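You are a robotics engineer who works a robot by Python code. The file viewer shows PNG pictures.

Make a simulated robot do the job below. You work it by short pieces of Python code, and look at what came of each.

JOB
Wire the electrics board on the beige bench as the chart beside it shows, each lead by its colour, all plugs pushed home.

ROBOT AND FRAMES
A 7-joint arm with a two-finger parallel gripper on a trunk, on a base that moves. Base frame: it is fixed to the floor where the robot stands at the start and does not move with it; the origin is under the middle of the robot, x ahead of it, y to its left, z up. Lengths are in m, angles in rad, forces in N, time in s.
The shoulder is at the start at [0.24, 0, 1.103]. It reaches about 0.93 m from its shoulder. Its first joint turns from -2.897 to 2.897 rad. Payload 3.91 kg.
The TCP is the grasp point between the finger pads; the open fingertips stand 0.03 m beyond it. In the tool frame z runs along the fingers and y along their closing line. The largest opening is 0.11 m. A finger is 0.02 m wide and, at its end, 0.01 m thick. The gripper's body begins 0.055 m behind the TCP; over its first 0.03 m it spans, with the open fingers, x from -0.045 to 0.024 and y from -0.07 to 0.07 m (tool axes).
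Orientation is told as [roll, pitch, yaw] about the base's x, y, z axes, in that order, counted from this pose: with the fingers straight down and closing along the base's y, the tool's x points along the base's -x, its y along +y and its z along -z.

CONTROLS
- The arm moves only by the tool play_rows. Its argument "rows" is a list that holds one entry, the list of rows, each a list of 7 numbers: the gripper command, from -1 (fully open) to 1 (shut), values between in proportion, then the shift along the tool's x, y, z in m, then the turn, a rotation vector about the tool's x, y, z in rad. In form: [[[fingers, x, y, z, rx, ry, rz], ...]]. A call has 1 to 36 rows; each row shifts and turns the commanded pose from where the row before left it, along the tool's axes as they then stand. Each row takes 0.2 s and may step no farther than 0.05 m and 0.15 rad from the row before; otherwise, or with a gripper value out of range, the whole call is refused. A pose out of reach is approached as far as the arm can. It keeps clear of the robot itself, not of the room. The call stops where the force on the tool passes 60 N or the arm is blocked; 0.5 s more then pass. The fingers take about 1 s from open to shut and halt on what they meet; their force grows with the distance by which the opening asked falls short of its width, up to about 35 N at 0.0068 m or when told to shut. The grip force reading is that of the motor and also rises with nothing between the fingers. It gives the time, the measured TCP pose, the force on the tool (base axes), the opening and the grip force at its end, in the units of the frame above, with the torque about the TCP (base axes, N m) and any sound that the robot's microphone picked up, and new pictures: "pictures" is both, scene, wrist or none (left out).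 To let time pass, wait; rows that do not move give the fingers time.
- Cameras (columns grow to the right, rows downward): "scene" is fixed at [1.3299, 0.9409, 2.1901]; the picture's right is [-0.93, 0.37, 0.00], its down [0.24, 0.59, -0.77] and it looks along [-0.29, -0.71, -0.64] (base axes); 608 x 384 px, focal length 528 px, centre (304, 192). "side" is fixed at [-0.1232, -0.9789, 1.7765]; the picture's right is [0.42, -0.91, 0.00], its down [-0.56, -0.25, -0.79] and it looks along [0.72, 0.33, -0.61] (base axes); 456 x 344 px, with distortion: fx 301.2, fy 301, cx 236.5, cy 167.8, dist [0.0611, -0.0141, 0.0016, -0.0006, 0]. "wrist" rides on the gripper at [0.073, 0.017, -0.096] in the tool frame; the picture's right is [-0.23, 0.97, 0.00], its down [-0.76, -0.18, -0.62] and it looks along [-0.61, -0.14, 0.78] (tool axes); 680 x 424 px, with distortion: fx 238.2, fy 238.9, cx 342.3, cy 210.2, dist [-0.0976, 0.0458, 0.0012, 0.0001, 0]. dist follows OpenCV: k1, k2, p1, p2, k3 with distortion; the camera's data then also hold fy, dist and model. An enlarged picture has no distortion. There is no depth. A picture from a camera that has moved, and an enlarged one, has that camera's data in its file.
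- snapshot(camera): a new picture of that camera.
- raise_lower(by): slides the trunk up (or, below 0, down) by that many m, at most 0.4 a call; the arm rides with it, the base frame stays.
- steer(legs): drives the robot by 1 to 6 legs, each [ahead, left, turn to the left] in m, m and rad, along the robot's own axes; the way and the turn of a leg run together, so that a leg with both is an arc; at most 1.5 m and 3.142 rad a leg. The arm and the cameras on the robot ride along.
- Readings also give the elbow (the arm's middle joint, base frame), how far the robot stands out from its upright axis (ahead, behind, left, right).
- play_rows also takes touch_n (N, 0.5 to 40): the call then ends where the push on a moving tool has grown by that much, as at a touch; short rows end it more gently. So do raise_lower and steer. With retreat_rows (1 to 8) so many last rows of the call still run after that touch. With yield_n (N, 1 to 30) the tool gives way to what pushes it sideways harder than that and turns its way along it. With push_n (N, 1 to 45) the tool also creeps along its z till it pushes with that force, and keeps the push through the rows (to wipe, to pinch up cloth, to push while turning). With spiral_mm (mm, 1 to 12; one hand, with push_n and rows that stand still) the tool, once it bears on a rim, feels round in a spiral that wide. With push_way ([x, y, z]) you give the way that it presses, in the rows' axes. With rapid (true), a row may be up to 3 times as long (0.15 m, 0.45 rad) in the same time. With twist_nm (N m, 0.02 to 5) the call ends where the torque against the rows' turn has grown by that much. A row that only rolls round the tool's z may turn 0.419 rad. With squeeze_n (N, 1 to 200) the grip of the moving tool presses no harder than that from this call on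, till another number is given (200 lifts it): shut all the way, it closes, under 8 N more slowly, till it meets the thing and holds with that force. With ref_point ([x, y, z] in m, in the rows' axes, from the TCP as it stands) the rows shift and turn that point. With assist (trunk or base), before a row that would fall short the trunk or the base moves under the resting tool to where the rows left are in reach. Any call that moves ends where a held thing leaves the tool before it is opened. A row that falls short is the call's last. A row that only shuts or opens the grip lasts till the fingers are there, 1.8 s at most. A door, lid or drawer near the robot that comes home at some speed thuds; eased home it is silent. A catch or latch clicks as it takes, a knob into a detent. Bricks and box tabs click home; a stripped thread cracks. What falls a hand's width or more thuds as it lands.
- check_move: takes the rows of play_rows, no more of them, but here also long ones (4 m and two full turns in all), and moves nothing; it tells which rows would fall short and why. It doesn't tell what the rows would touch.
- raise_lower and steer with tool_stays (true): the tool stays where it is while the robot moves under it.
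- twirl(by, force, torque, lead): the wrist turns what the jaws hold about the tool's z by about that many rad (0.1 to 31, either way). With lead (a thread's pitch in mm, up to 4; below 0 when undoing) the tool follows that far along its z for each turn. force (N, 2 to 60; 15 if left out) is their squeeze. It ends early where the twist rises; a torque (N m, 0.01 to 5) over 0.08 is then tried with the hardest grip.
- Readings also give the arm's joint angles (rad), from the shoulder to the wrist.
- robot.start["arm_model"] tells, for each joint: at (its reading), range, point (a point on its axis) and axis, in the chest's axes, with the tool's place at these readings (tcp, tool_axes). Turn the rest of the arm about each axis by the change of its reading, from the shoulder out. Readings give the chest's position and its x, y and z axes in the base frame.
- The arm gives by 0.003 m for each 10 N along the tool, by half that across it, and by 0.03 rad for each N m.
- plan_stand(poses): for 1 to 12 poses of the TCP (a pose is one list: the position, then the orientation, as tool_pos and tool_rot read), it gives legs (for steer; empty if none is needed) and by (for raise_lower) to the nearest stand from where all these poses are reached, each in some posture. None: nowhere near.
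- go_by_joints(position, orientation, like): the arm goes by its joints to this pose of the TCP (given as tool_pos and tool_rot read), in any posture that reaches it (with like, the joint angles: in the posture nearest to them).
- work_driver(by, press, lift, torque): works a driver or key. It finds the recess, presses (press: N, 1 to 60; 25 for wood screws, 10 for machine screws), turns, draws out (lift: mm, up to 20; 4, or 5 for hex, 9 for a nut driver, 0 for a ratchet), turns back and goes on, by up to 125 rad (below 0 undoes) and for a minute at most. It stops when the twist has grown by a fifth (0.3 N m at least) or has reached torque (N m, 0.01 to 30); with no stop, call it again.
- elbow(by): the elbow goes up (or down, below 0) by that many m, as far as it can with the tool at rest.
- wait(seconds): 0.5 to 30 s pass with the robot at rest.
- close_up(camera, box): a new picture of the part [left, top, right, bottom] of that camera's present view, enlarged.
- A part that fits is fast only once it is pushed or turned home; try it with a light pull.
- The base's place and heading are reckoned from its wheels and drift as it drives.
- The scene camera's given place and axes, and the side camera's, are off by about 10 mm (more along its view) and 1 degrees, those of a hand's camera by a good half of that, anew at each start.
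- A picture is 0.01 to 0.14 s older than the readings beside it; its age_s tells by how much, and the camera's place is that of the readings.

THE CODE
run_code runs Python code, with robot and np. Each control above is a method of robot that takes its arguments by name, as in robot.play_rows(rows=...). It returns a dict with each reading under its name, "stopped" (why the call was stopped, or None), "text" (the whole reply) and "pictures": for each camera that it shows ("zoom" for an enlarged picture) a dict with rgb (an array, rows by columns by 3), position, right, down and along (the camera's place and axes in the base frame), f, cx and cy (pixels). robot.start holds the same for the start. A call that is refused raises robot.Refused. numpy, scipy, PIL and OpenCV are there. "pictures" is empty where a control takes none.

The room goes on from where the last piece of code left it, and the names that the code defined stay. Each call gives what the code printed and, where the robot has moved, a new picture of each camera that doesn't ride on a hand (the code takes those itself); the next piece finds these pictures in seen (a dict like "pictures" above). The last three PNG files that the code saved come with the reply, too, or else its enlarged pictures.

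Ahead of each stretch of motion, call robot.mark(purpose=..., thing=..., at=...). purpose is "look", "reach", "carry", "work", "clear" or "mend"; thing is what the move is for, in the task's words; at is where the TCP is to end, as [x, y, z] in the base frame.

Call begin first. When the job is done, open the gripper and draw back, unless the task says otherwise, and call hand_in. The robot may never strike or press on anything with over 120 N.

Request:
begin()

```text
The code runs in /workdir/runs/start0.
t: 0.0
tool_pos: [0.516, 0.1305, 1.0927]
tool_rot: [0.001, -0.001, 0.0]
contact_force: [-0.1, 0.2, -0.1]
torque: [-0.02, -0.01, -0.04]
finger_gap: 0.1102
gripper_force: 0.0
joint angles: [-1.55, 1.646, 0.977, 2.286, 1.098, 1.951, 2.288]
elbow: [0.2797, 0.3538, 1.1501]
trunk travel left (down, up): [-0.618, 0.064]
robot x, y, heading: [-0.0005, -0.0029, 0.002]
stands out: [0.568, 0.34, 0.425, 0.34]
chest position: [0.1402, 0.0004, 1.1032]
chest axes: [[1.0, 0.0, 0.0], [0.0, 1.0, 0.0], [0.0, 0.0, 1.0]]
at 0 s; pictures: scene, side
```

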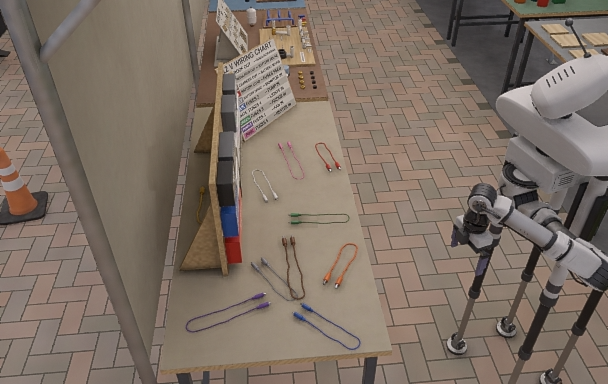

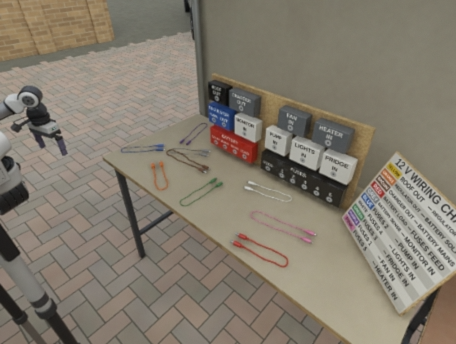

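```python
import numpy as np, cv2
from PIL import Image
print(robot.start.keys())
for k,v in robot.start['pictures'].items():
    print(k,{a:b for a,b in v.items() if a!='rgb'})
print(robot.start['arm_model'])
def save(p,name): Image.fromarray(p['rgb']).save(name)
r=robot.close_up(camera='side',box=[336,140,456,320]); print(r['text']); chart=r['pictures']['zoom']; save(chart,'a.png')
r=robot.close_up(camera='side',box=[196,66,286,176]); b1=r['pictures']['zoom']; save(b1,'b.png')
r=robot.close_up(camera='side',box=[255,100,375,215]); b2=r['pictures']['zoom']; save(b2,'c.png')
print({a:b for a,b in b2.items() if a!='rgb'}, b2['rgb'].shape)
```

```text
dict_keys(['stopped', 'text', 't', 'tool_pos', 'tool_rot', 'contact_force', 'torque', 'finger_gap', 'gripper_force', 'joint angles', 'elbow', 'trunk travel left (down, up)', 'robot x, y, heading', 'stands out', 'chest position', 'chest axes', 'pictures', 'arm_model'])
scene {'position': array([1.3299, 0.9409, 2.1901]), 'right': array([-0.9281,  0.3724,  0.    ]), 'down': array([ 0.2382,  0.5935, -0.7688]), 'along': array([-0.2863, -0.7135, -0.6395]), 'f': 527.5, 'cx': 304.0, 'cy': 192.0, 'age_s': 0.123}
wrist {'position': array([0.4429, 0.1479, 1.1882]), 'right': array([0.2252, 0.9743, 0.    ]), 'down': array([ 0.7622, -0.1761,  0.623 ]), 'along': array([ 0.607 , -0.1402, -0.7823]), 'f': 238.2, 'cx': 342.3, 'cy': 210.2, 'fy': 238.9, 'dist': array([-0.0976,  0.0458,  0.0012,  0.0001,  0.    ]), 'model': 'radial', 'age_s': 0.028}
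side {'position': array([-0.1232, -0.9789,  1.7765]), 'right': array([ 0.4169, -0.9089,  0.    ]), 'down': array([-0.5554, -0.2548, -0.7916]), 'along': array([ 0.7195,  0.33  , -0.6111]), 'f': 301.2, 'cx': 236.5, 'cy': 167.8, 'fy': 301.0, 'dist': array([ 0.0611, -0.0141,  0.0016, -0.0006,  0.    ]), 'model': 'radial', 'age_s': 0.065}
{'at': [-1.54985, 1.64567, 0.97721, 2.28656, 1.09781, 1.95163, 2.28865], 'range': [[-2.86234, 2.86234], [-1.15192, 2.16421], [-2.56563, 2.56563], [0.03491, 2.56563], [-2.86234, 2.86234], [-2.00713, 2.00713], [-3.00197, 3.00197]], 'point': [[0.1, 0.0, 0.1], [0.1, 0.0, 0.0], [0.1022, 0.1077, 0.0081], [0.1367, 0.3568, 0.0466], [0.2268, 0.3015, 0.1044], [0.3764, 0.1304, 0.1954], [0.3764, 0.1304, 0.1254]], 'axis': [[0.0, 0.0, -1.0], [0.9998, -0.0209, 0.0], [0.0208, 0.997, 0.0749], [0.5605, 0.0504, -0.8266], [0.611, -0.6989, 0.3718], [0.7529, 0.6581, -0.0004], [-0.0003, -0.0002, -1.0]], 'slides': [False, False, False, False, False, False, False], 'tcp': [0.3763, 0.1303, -0.0096], 'tool_axes': [[-1.0, -0.0004, 0.0003], [-0.0004, 1.0, -0.0002], [-0.0003, -0.0002, -1.0]]}
1.96 times; it has an f, cx and cy of its own
{'position': array([-0.1232, -0.9789,  1.7765]), 'right': array([ 0.4169, -0.9089,  0.    ]), 'down': array([-0.5554, -0.2548, -0.7916]), 'along': array([ 0.7195,  0.33  , -0.6111]), 'f': 909.6, 'cx': -6.8, 'cy': 204.5, 'age_s': 0.065} (347, 456, 3)
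at 0 s; pictures: a.png, b.png, c.png
```

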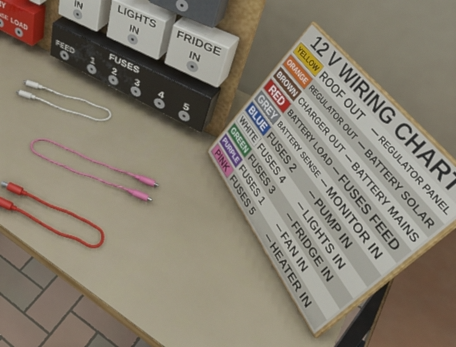

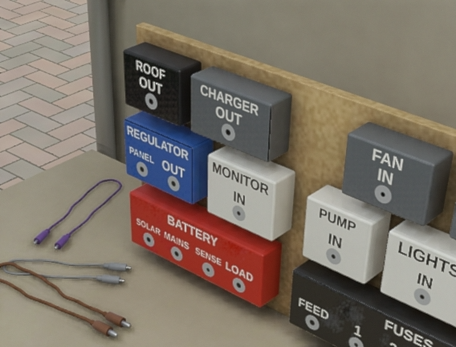

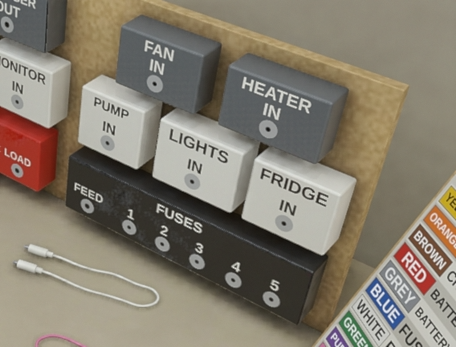

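```python
def zoom(cam,box,name=None,up=1):
    r=robot.close_up(camera=cam,box=box); p=r['pictures']['zoom']
    if name:
        im=Image.fromarray(p['rgb'])
        if up!=1: im=im.resize((int(im.width*up),int(im.height*up)),Image.LANCZOS)
        im.save(name)
    return p
z1=zoom('scene',[160,150,280,280],'a.png',1.5)
z2=zoom('scene',[215,35,315,145],'b.png',1.5)
z3=zoom('scene',[170,220,390,370],'c.png',1.5)
```

```text
at 0 s; pictures: a.png, b.png, c.png
```

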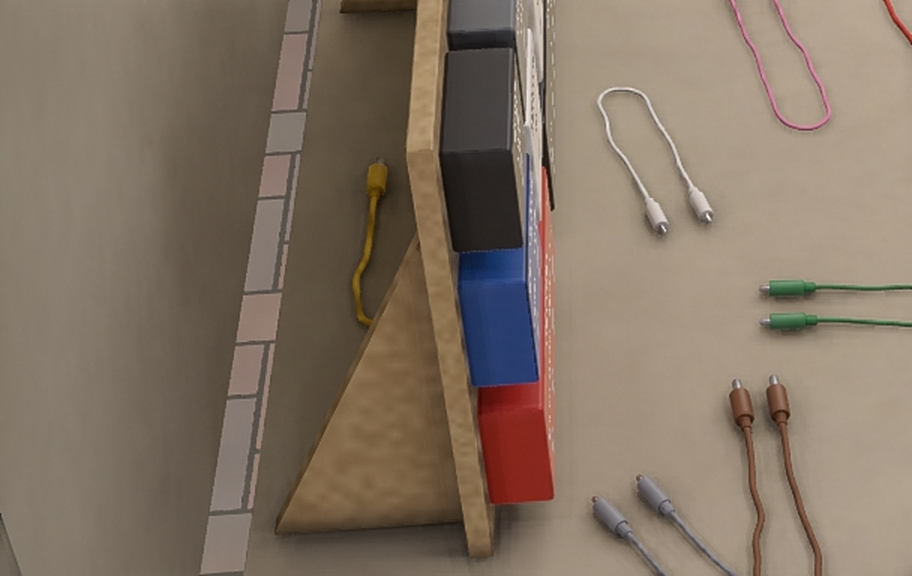

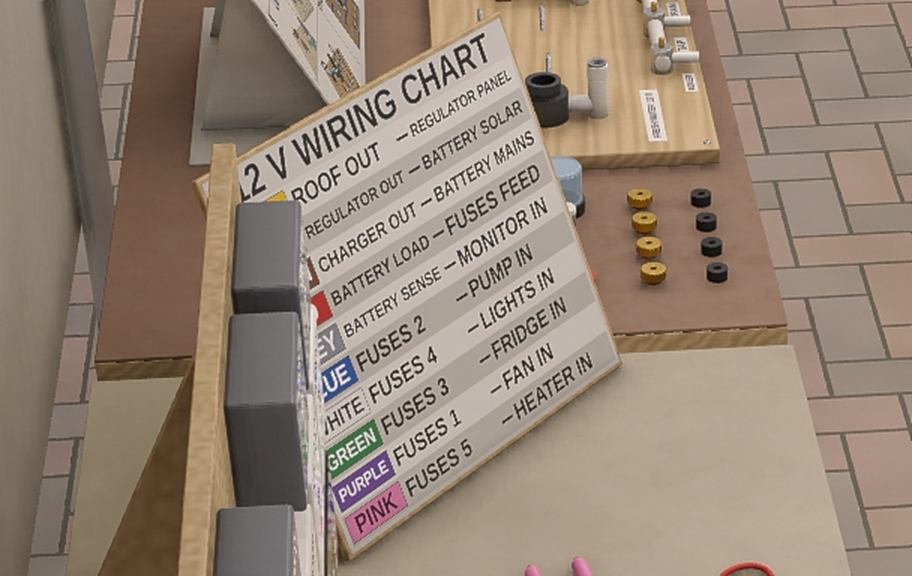

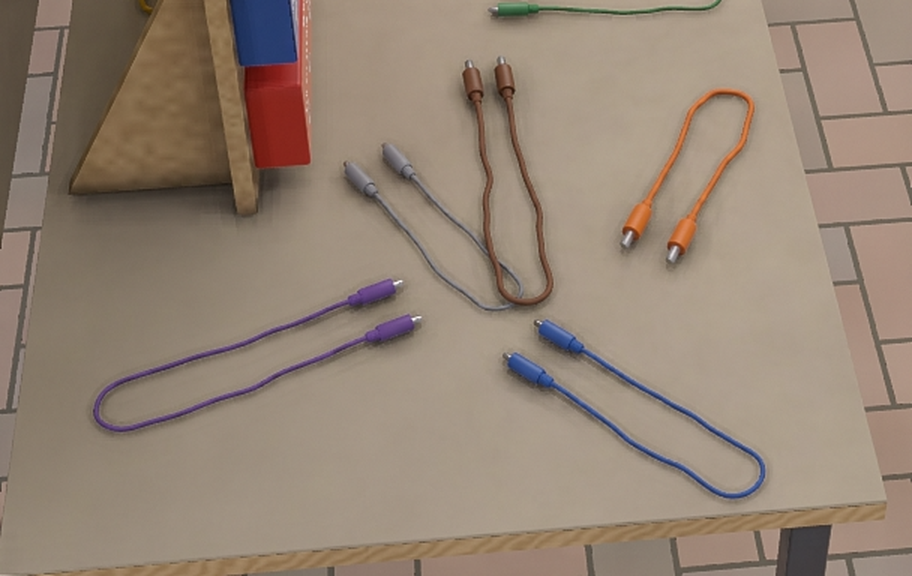

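```python
from scipy.spatial.transform import Rotation as Rot
from scipy.optimize import least_squares
def camR(p): return np.array([p['right'],p['down'],p['along']]).T
def Kof(p): return np.array([[p['f'],0,p['cx']],[0,p.get('fy',p['f']),p['cy']],[0,0,1.]])
def ray(p,uv):
    uv=np.array(uv,float).reshape(-1,1,2)
    d=p.get('dist',np.zeros(5))
    n=cv2.undistortPointsIter(uv,Kof(p),np.array(d,float),None,None,(cv2.TERM_CRITERIA_COUNT|cv2.TERM_CRITERIA_EPS,100,1e-9)).reshape(-1,2)
    v=np.c_[n,np.ones(len(n))]@camR(p).T
    return v/np.linalg.norm(v,axis=1,keepdims=True)
def proj(p,X):
    X=np.array(X,float).reshape(-1,3)
    c=(X-p['position'])@camR(p)
    d=p.get('dist',np.zeros(5))
    uv,_=cv2.projectPoints(c,np.zeros(3),np.zeros(3),Kof(p),np.array(d,float))
    return uv.reshape(-1,2)
def onz(p,uv,z):
    v=ray(p,uv); t=(z-p['position'][2])/v[:,2]
    return p['position']+v*t[:,None]
def tri(obs):
    A=np.zeros((3,3));b=np.zeros(3)
    for p,uv in obs:
        v=ray(p,uv)[0];M=np.eye(3)-np.outer(v,v);A+=M;b+=M@p['position']
    X=np.linalg.solve(A,b)
    res=[np.linalg.norm(np.cross(X-p['position'],ray(p,uv)[0])) for p,uv in obs]
    return X,res
np.set_printoptions(precision=4,suppress=True,linewidth=160)
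w0=robot.snapshot(camera='wrist')['pictures']['wrist']
Image.fromarray(w0['rgb']).resize((1360,848),Image.LANCZOS).save('a.png')
S=robot.start['pictures']
Image.fromarray(S['side']['rgb']).resize((456*3,344*3),Image.LANCZOS).save('b.png')
Image.fromarray(S['scene']['rgb']).resize((608*2,384*2),Image.LANCZOS).save('c.png')
```

```text
at 0 s; pictures: a.png, b.png, c.png
```

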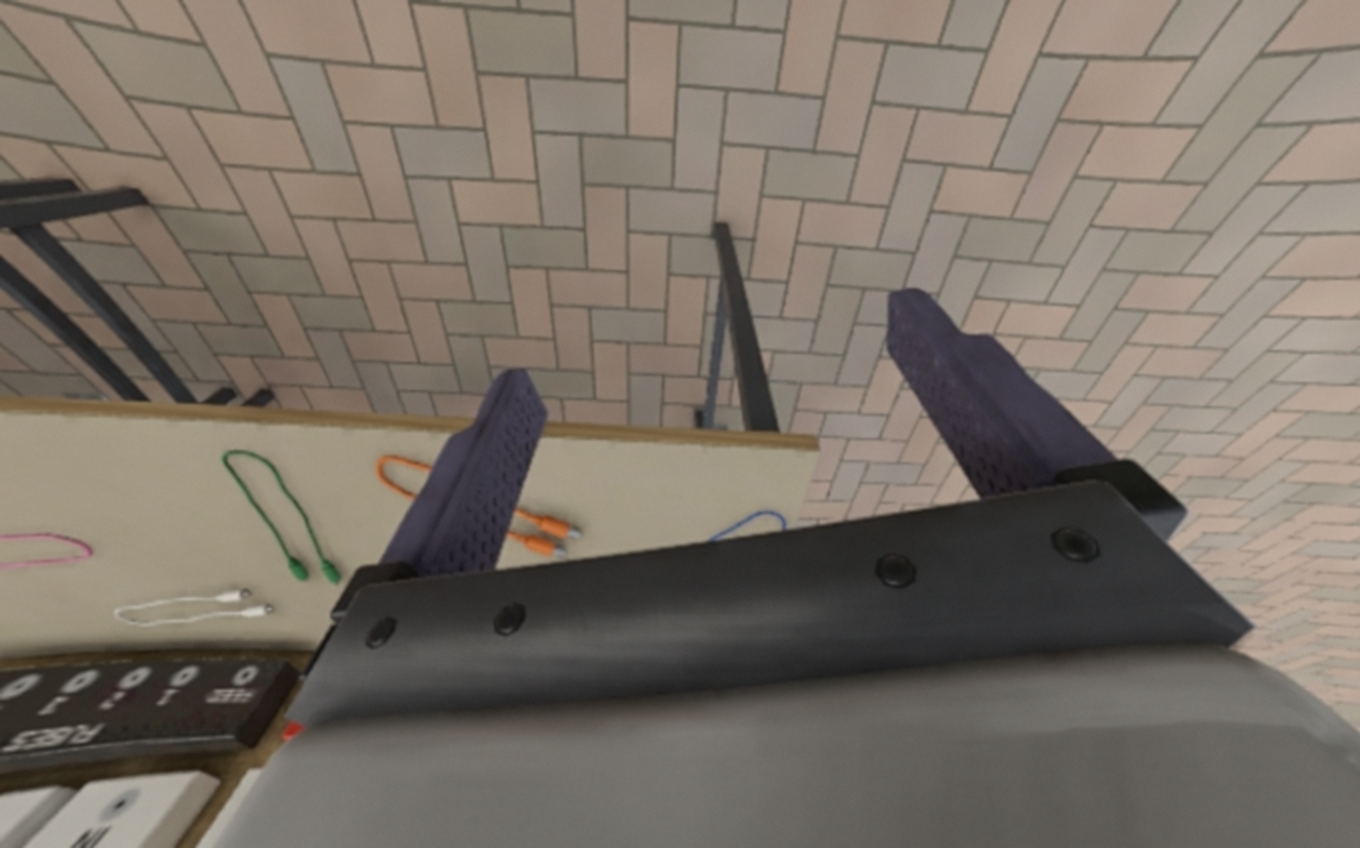

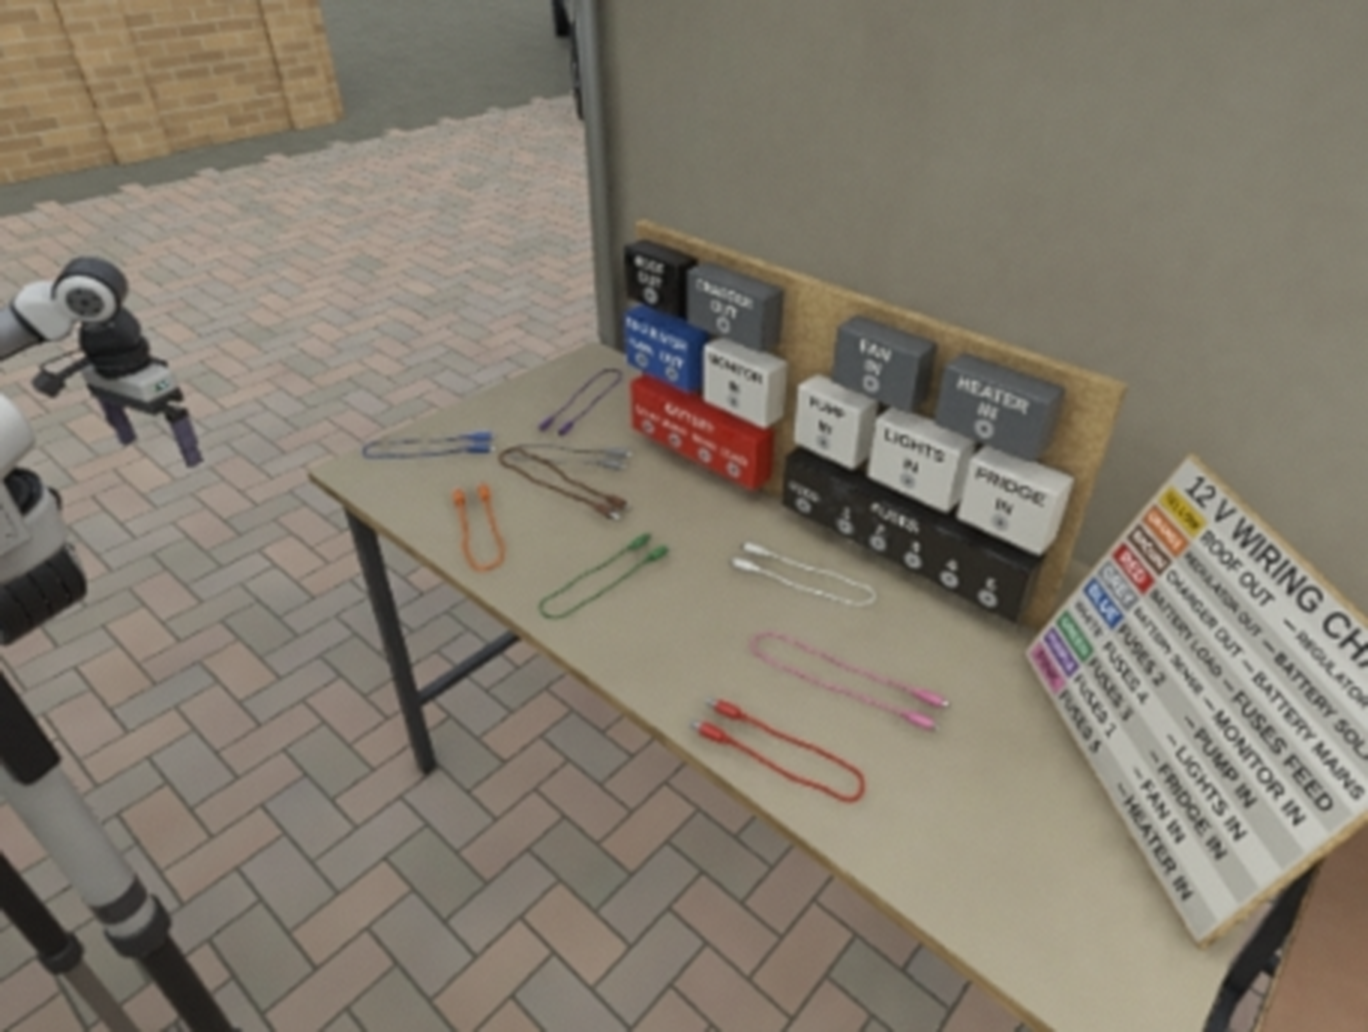

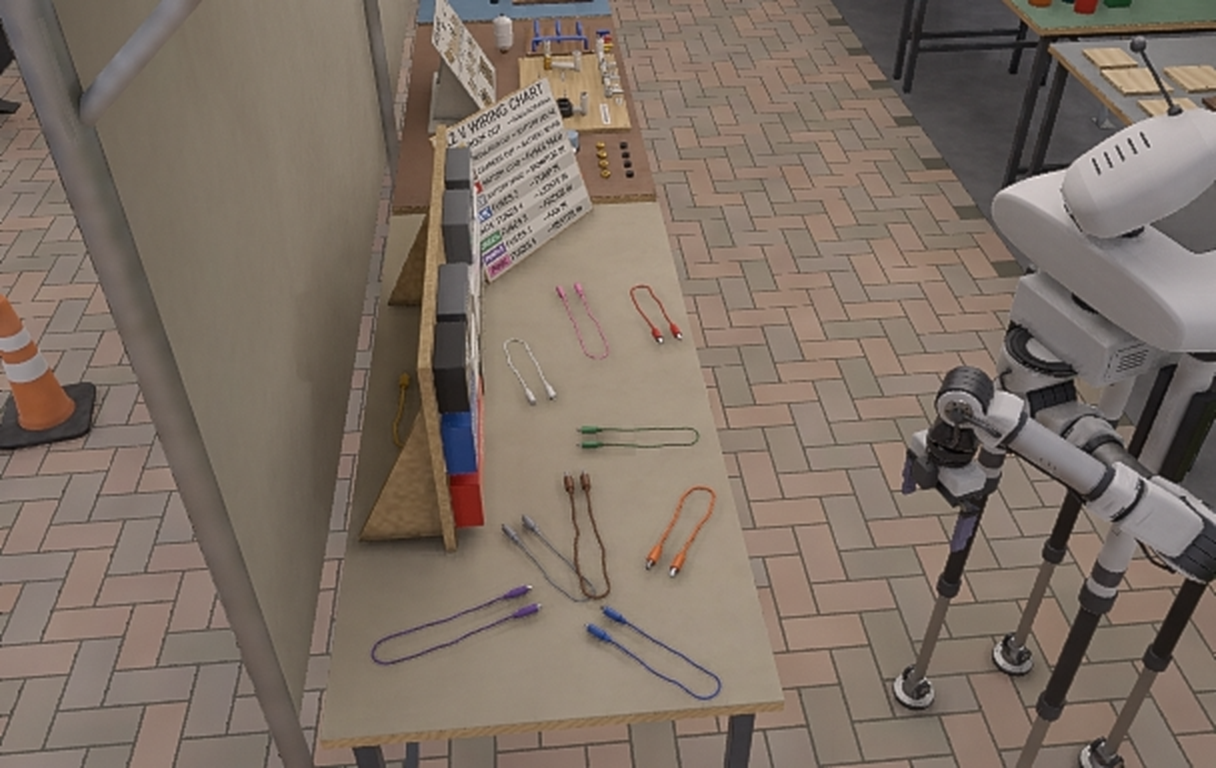

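```python
sc,sd=S['scene'],S['side']
def a2(u,v): return ((u+.5)/2-.5,(v+.5)/2-.5)
def a3(u,v): return ((u+.5)/3-.5,(v+.5)/3-.5)
pts={'tablecorner_fl':((783,701),(311,474),(819,448)),
'green1':((588,430),(659,552),(298,568)),'green2':((588,445),(642,541),(330,570)),
'greenloop':((698,436),(545,612),(232,453)),
'orange1':((654,556),(484,492),(540,545)),'orange2':((678,563),(459,497),(555,525)),
'white1':((531,397),(753,548),(255,611)),'white2':((551,391),(745,565),(232,597)),
'red1':((657,335),(728,709),None),'red2':((676,331),(710,732),None),
'pink1':((561,293),(930,697),None),'pink2':((579,290),(920,721),None),
'purple1':((518,593),(566,427),None),'purple2':((527,611),(548,423),None),
'board_tl':((432,368),(637,226),None),'board_tr':((445,127),(1123,390),None),
'chart_bl':((488,282),(1028,658),None),'chart_br':((594,210),(1200,943),None)}
for k,(a,b,c) in pts.items():
    o=[(sc,a2(*a)),(sd,a3(*b))]
    X,r=tri(o); s=f'{k} {X} {np.round(r,4)}'
    if c:
        X,r=tri(o+[(w0,a2(*c))]); s+=f' | {X} {np.round(r,4)}'
    print(s)
```

```text
tablecorner_fl [0.7629 0.2026 0.8404] [0.0055 0.0055] | [0.7656 0.2043 0.8438] [0.0065 0.0063 0.005 ]
green1 [ 0.8185 -0.4524  0.8478] [0.0061 0.0061] | [ 0.8216 -0.4501  0.8493] [0.0077 0.0059 0.0048]
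green2 [ 0.8328 -0.4147  0.8464] [0.0059 0.0059] | [ 0.8356 -0.4126  0.8482] [0.0074 0.0057 0.0045]
greenloop [ 0.6327 -0.361   0.846 ] [0.0068 0.0068] | [ 0.6349 -0.3609  0.8499] [0.0094 0.0057 0.0063]
orange1 [ 0.8304 -0.1143  0.853 ] [0.0053 0.0053] | [ 0.8328 -0.1126  0.8558] [0.0066 0.0055 0.0046]
orange2 [ 0.8005 -0.0853  0.8538] [0.0056 0.0056] | [ 0.8034 -0.0827  0.8561] [0.0068 0.0061 0.0047]
white1 [ 0.8876 -0.5835  0.8487] [0.006 0.006] | [ 0.8912 -0.581   0.8516] [0.0083 0.0061 0.0066]
white2 [ 0.8452 -0.5873  0.8481] [0.0066 0.0066] | [ 0.8509 -0.5833  0.8512] [0.0099 0.0074 0.0092]
red1 [ 0.5775 -0.6759  0.8489] [0.0069 0.0069]
red2 [ 0.5348 -0.6709  0.8502] [0.0059 0.0059]
pink1 [ 0.7097 -0.9067  0.8438] [0.0079 0.0079]
pink2 [ 0.6674 -0.9045  0.842 ] [0.0076 0.0076]
purple1 [ 1.0639 -0.1292  0.8496] [0.0069 0.0069]
purple2 [ 1.0621 -0.0902  0.849 ] [0.0072 0.0072]
board_tl [ 1.1277 -0.2681  1.232 ] [0.0079 0.0079]
board_tr [ 0.9039 -1.0254  1.2296] [0.0092 0.0092]
chart_bl [ 0.8443 -1.0136  0.8377] [0.0043 0.0043]
chart_br [ 0.5089 -1.2264  0.8413] [0.0115 0.0115]
at 0 s; pictures: none, as the robot has not moved
```

```python
zA=zoom('side',[200,68,276,170],'a.png',2.5)
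zB=zoom('side',[255,100,380,215],'b.png',2.5)
zC=zoom('scene',[400,40,608,384],'c.png',2)
for z in (zA,zB,zC): print(z['f'],z['cx'],z['cy'],z['rgb'].shape)
```

```text
1028.1 222.8 339.3 (347, 456, 3)
909.6 -14.1 204.5 (347, 456, 3)
588.9 268.7 169.7 (384, 608, 3)
at 0 s; pictures: a.png, b.png, c.png
```

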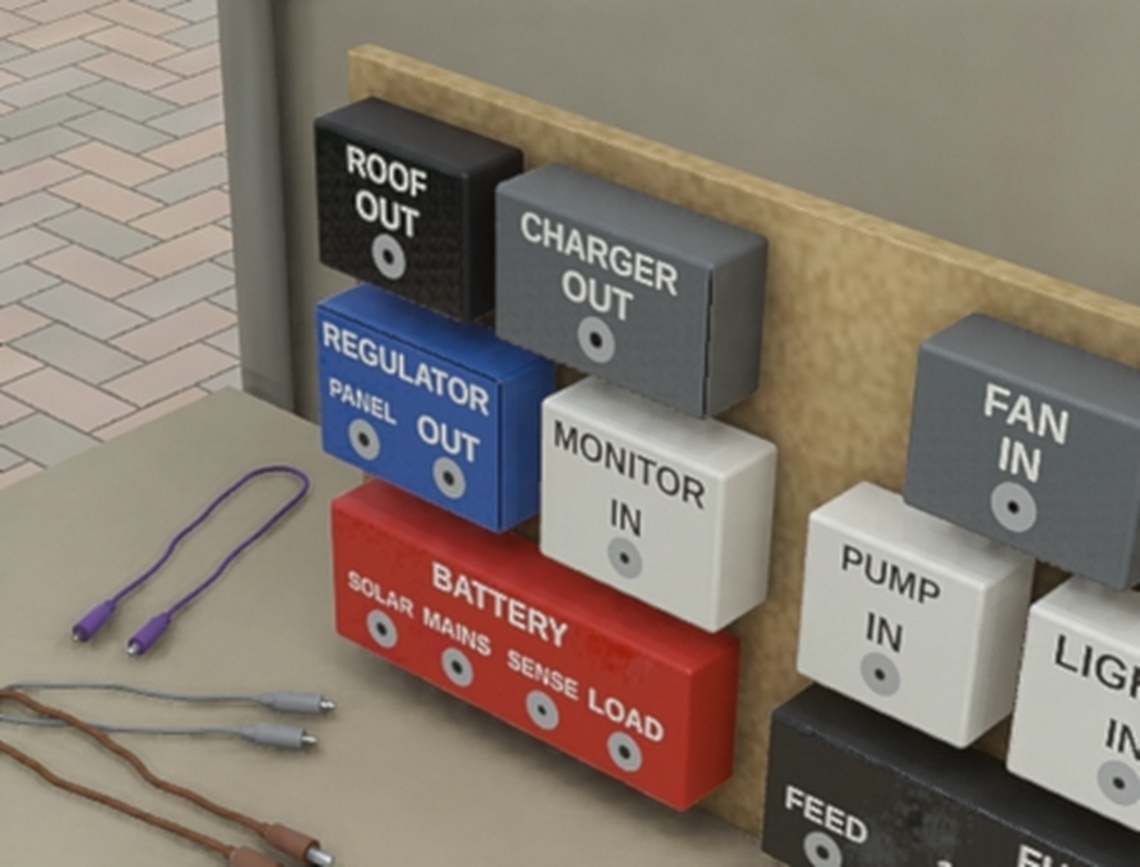

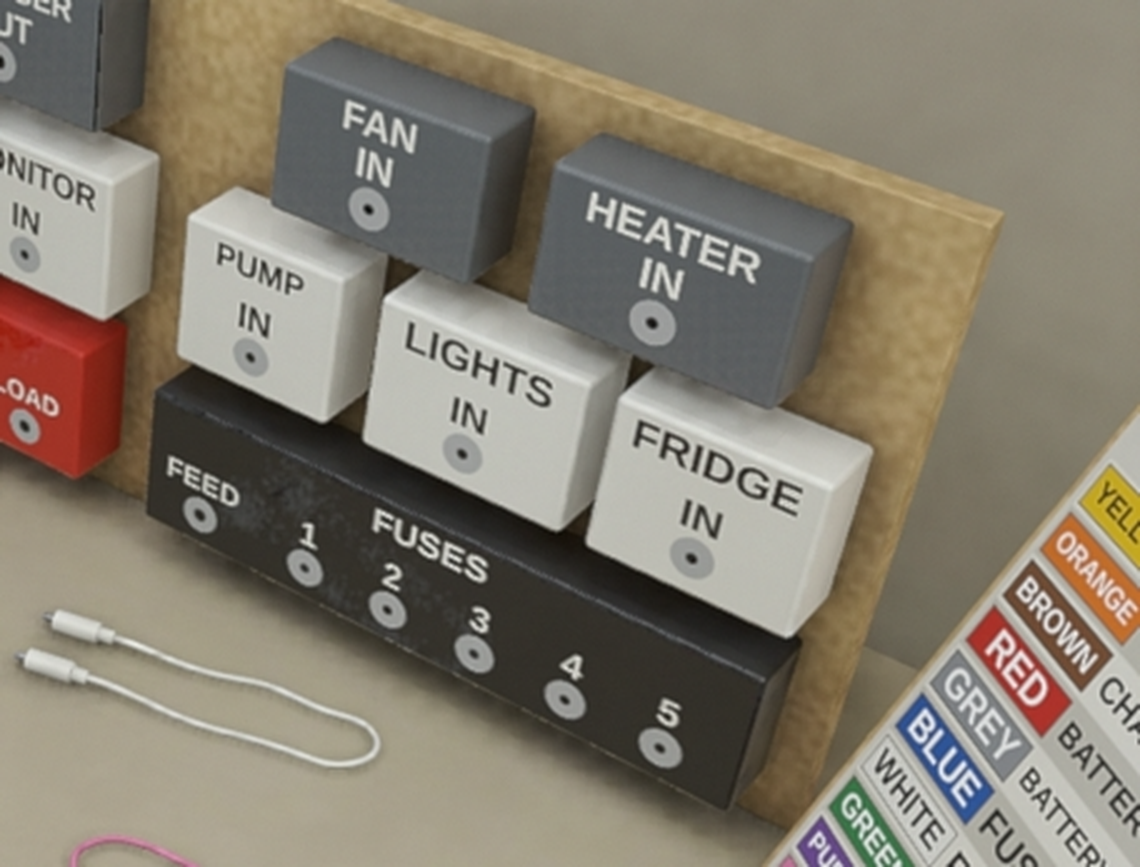

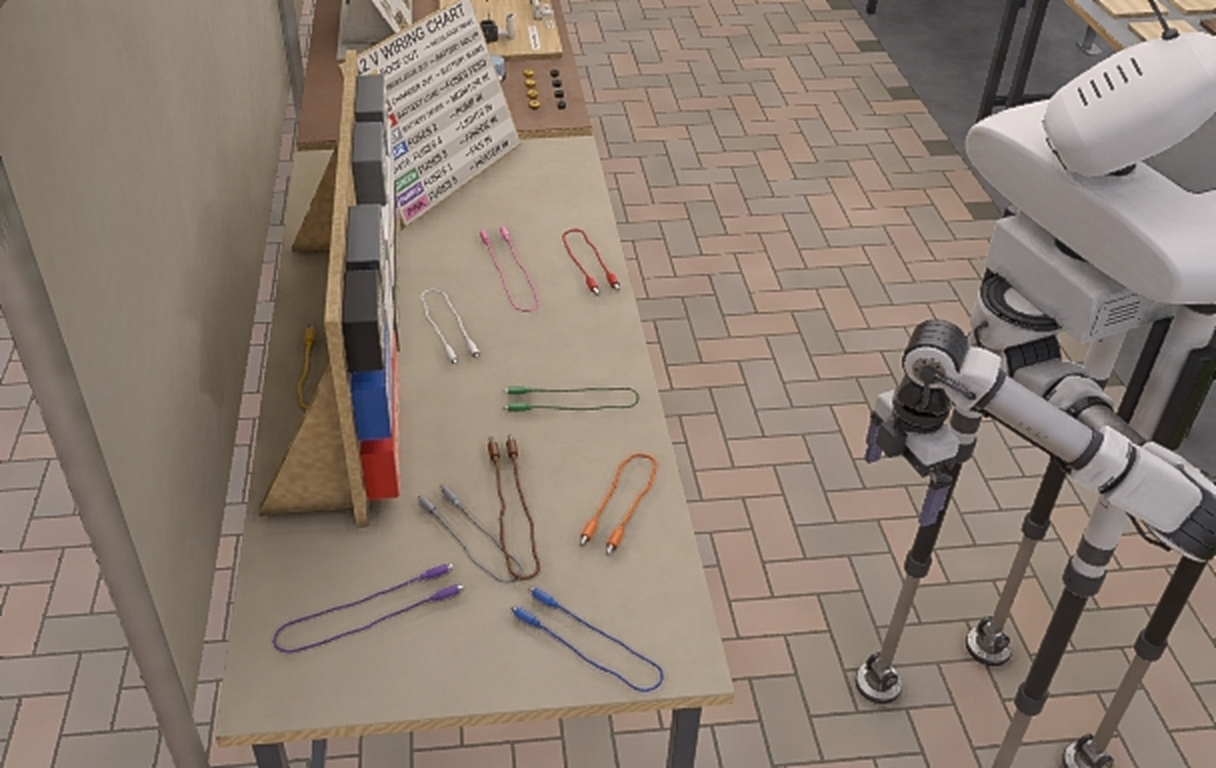

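```python
def dn(uv,k): return ((np.array(uv,float)+.5)/k-.5)
pairs={'roof_tl_front':((z1,dn((514,150),1.5)),(zA,dn((316,120),2.5))),
'roof_bl_front':((z1,dn((522,249),1.5)),(zA,dn((319,263),2.5))),
'reg_bl_front':((z1,dn((538,382),1.5)),(zA,dn((323,449),2.5))),
'bat_bl_front':((z1,dn((553,499),1.5)),(zA,dn((335,631),2.5))),
'bat_tl_front':((z1,dn((544,392),1.5)),(zA,dn((332,501),2.5))),
'board_tl_front':((z1,dn((431,152),1.5)),(zA,dn((349,51),2.5))),
'board_tl_back':((z1,dn((408,152),1.5)),(zA,dn((364,43),2.5))),
'board_tr_back':((z2,dn((214,145),1.5)),(zB,dn((1003,213),2.5))),
'heater_tr_front':((z2,dn((299,203),1.5)),(zB,dn((816,256),2.5))),
}
P={}
for k,o in pairs.items():
    P[k],r=tri(o); print(k,P[k],np.round(r,4))
d=P['roof_tl_front']-P['heater_tr_front']; print(np.degrees(np.arctan2(-d[0],d[1])))
d=P['board_tl_back']-P['board_tr_back']; print(np.degrees(np.arctan2(-d[0],d[1])))
psi=np.radians(-16.5)
U=np.array([np.cos(psi),np.sin(psi),0]);V=np.array([-np.sin(psi),np.cos(psi),0]);Z=np.array([0,0,1.])
B=np.array([U,V,Z])
for k in P: print(k,B@P[k])
uf=np.mean([U@P[k] for k in P if k.endswith('front') and 'board' not in k]); print(uf)
sockpx={'ROOF':(zA,(388,257)),'CHARGER':(zA,(596,340)),'PANEL':(zA,(363,439)),'REGOUT':(zA,(448,478)),'MONITOR':(zA,(624,557)),
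'SOLAR':(zA,(381,628)),'MAINS':(zA,(457,667)),'SENSE':(zA,(542,710)),'LOAD':(zA,(624,751)),
'FAN':(zB,(369,210)),'HEATER':(zB,(652,323)),'PUMP':(zB,(250,357)),'LIGHTS':(zB,(462,454)),'FRIDGE':(zB,(691,558)),
'FEED':(zB,(199,514)),'F1':(zB,(304,567)),'F2':(zB,(387,610)),'F3':(zB,(474,654)),'F4':(zB,(564,700)),'F5':(zB,(660,748))}
SK={}
for k,(p,uv) in sockpx.items():
    v=ray(p,dn(uv,2.5))[0]; t=(uf-U@p['position'])/(U@v); SK[k]=p['position']+t*v; print(k,B@SK[k])
print('table pts')
for k,uv in {'fl':(783,701),'bl':(322,741),'fr':(657,202),'br':(392,215),'gus_l_back':(360,540),'board_bl':(450,548),'gus_r_back':(388,303),'yel':(404,381),'yelbend':(396,440),'purple_loop':(374,655)}.items():
    print(k,B@onz(sc,a2(*uv),0.845)[0])
print('floor')
for k,uv in {'wheelFR':(913,690),'wheelBR':(1013,655),'wheel3':(1103,760),'wall1':(305,720),'wall2':(378,290),'cone':(40,420)}.items():
    X=onz(sc,a2(*uv),0.03)[0];print(k,X,B@X)
```

```text
roof_tl_front [ 1.0773 -0.2715  1.215 ] [0.0091 0.0091]
roof_bl_front [ 1.0792 -0.268   1.1288] [0.0075 0.0075]
reg_bl_front [ 1.0798 -0.2623  1.0055] [0.0075 0.0075]
bat_bl_front [ 1.077  -0.2652  0.8767] [0.0065 0.0065]
bat_tl_front [ 1.0712 -0.2744  0.9786] [0.0044 0.0044]
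board_tl_front [ 1.1329 -0.2646  1.2348] [0.0083 0.0083]
board_tl_back [ 1.1466 -0.2678  1.2359] [0.0075 0.0075]
board_tr_back [ 0.9165 -1.0293  1.2319] [0.0082 0.0082]
heater_tr_front [ 0.8735 -0.9539  1.2118] [0.0101 0.0101]
-16.632190313623404
-16.811238173914198
roof_tl_front [1.1101 0.0456 1.215 ]
roof_bl_front [1.1109 0.0495 1.1288]
reg_bl_front [1.1098 0.0552 1.0055]
bat_bl_front [1.108  0.0516 0.8767]
bat_tl_front [1.1051 0.0411 0.9786]
board_tl_front [1.1614 0.0681 1.2348]
board_tl_back [1.1754 0.0689 1.2359]
board_tr_back [ 1.1711 -0.7266  1.2319]
heater_tr_front [ 1.1084 -0.6665  1.2118]
1.1087218344555623
ROOF [ 1.1087 -0.0184  1.1589]
CHARGER [ 1.1087 -0.1716  1.1581]
PANEL [1.1087 0.0093 1.0342]
REGOUT [ 1.1087 -0.0599  1.0335]
MONITOR [ 1.1087 -0.1935  1.0333]
SOLAR [1.1087 0.002  0.9039]
MAINS [ 1.1087 -0.0628  0.903 ]
SENSE [ 1.1087 -0.1322  0.9026]
LOAD [ 1.1087 -0.1962  0.9025]
FAN [ 1.1087 -0.4335  1.1562]
HEATER [ 1.1087 -0.6013  1.1554]
PUMP [ 1.1087 -0.3668  1.0318]
LIGHTS [ 1.1087 -0.5107  1.0305]
FRIDGE [ 1.1087 -0.6492  1.0297]
FEED [ 1.1087 -0.3398  0.9013]
F1 [ 1.1087 -0.4193  0.9009]
F2 [ 1.1087 -0.4792  0.8997]
F3 [ 1.1087 -0.539   0.8994]
F4 [ 1.1087 -0.5982  0.8987]
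F5 [ 1.1087 -0.6582  0.8987]
table pts
fl [0.67   0.4158 0.845 ]
bl [1.3351 0.4188 0.845 ]
fr [ 0.668  -1.0339  0.845 ]
br [ 1.3281 -1.0322  0.845 ]
gus_l_back [1.3143 0.0406 0.845 ]
board_bl [1.1621 0.0728 0.845 ]
gus_r_back [ 1.3131 -0.6543  0.845 ]
yel [ 1.2633 -0.3793  0.845 ]
yelbend [ 1.2687 -0.2053  0.845 ]
purple_loop [1.2728 0.2783 0.845 ]
floor
wheelFR [ 0.1142 -0.1469  0.03  ] [ 0.1512 -0.1084  0.03  ]
wheelBR [-0.1704 -0.1398  0.03  ] [-0.1237 -0.1824  0.03  ]
wheel3 [-0.1759  0.1657  0.03  ] [-0.2157  0.1089  0.03  ]
wall1 [ 1.4678 -0.6032  0.03  ] [ 1.5787 -0.1615  0.03  ]
wall2 [ 0.933  -2.2692  0.03  ] [ 1.539  -1.9108  0.03  ]
cone [ 2.0501 -1.9621  0.03  ] [ 2.5229 -1.299   0.03  ]
at 0 s; pictures: none, as the robot has not moved
```

```python
zh1=zoom('side',[0,80,85,160],'a.png',2.5)
zh2=zoom('scene',[440,175,530,285],'b.png',2)
zh3=zoom('wrist',[200,110,560,330],'c.png',2)
tp=np.array(robot.start['tool_pos']); 
R0=np.diag([-1.,1,-1])
def Rtool(rot): return Rot.from_euler('xyz',rot).as_matrix()@R0
Rt=Rtool(robot.start['tool_rot'])
for nm,x in {'tcp':(0,0,0),'tipL':(0,.06,.03),'tipR':(0,-.06,.03),'cam':(.073,.017,-.096),'wrist':(0,0,-.205)}.items():
    X=tp+Rt@np.array(x); print(nm,(proj(zh1,X)+.5)*2.5,(proj(zh2,X)+.5)*2,(proj(zh3,X)+.5)*2)
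print(zh1['f'],zh2['f'],zh3['f'])
```

```text
tcp [[562.9872 696.8615]] [[449.3197 530.5836]] [[531.7451 383.962 ]]
tipL [[480.6543 726.2205]] [[522.0986 682.1653]] [[898.6526 201.5404]]
tipR [[706.3621 800.8861]] [[353.5669 485.2337]] [[206.7446 339.6069]]
cam [[245.6746 557.3789]] [[675.9457 340.7436]] [[2034.3824 -751.5365]]
wrist [[341.2278 187.0235]] [[554.1868 149.0808]] [[  551.3821 -2398.379 ]]
1327.3 1841.5 427.8
at 0 s; pictures: a.png, b.png, c.png
```

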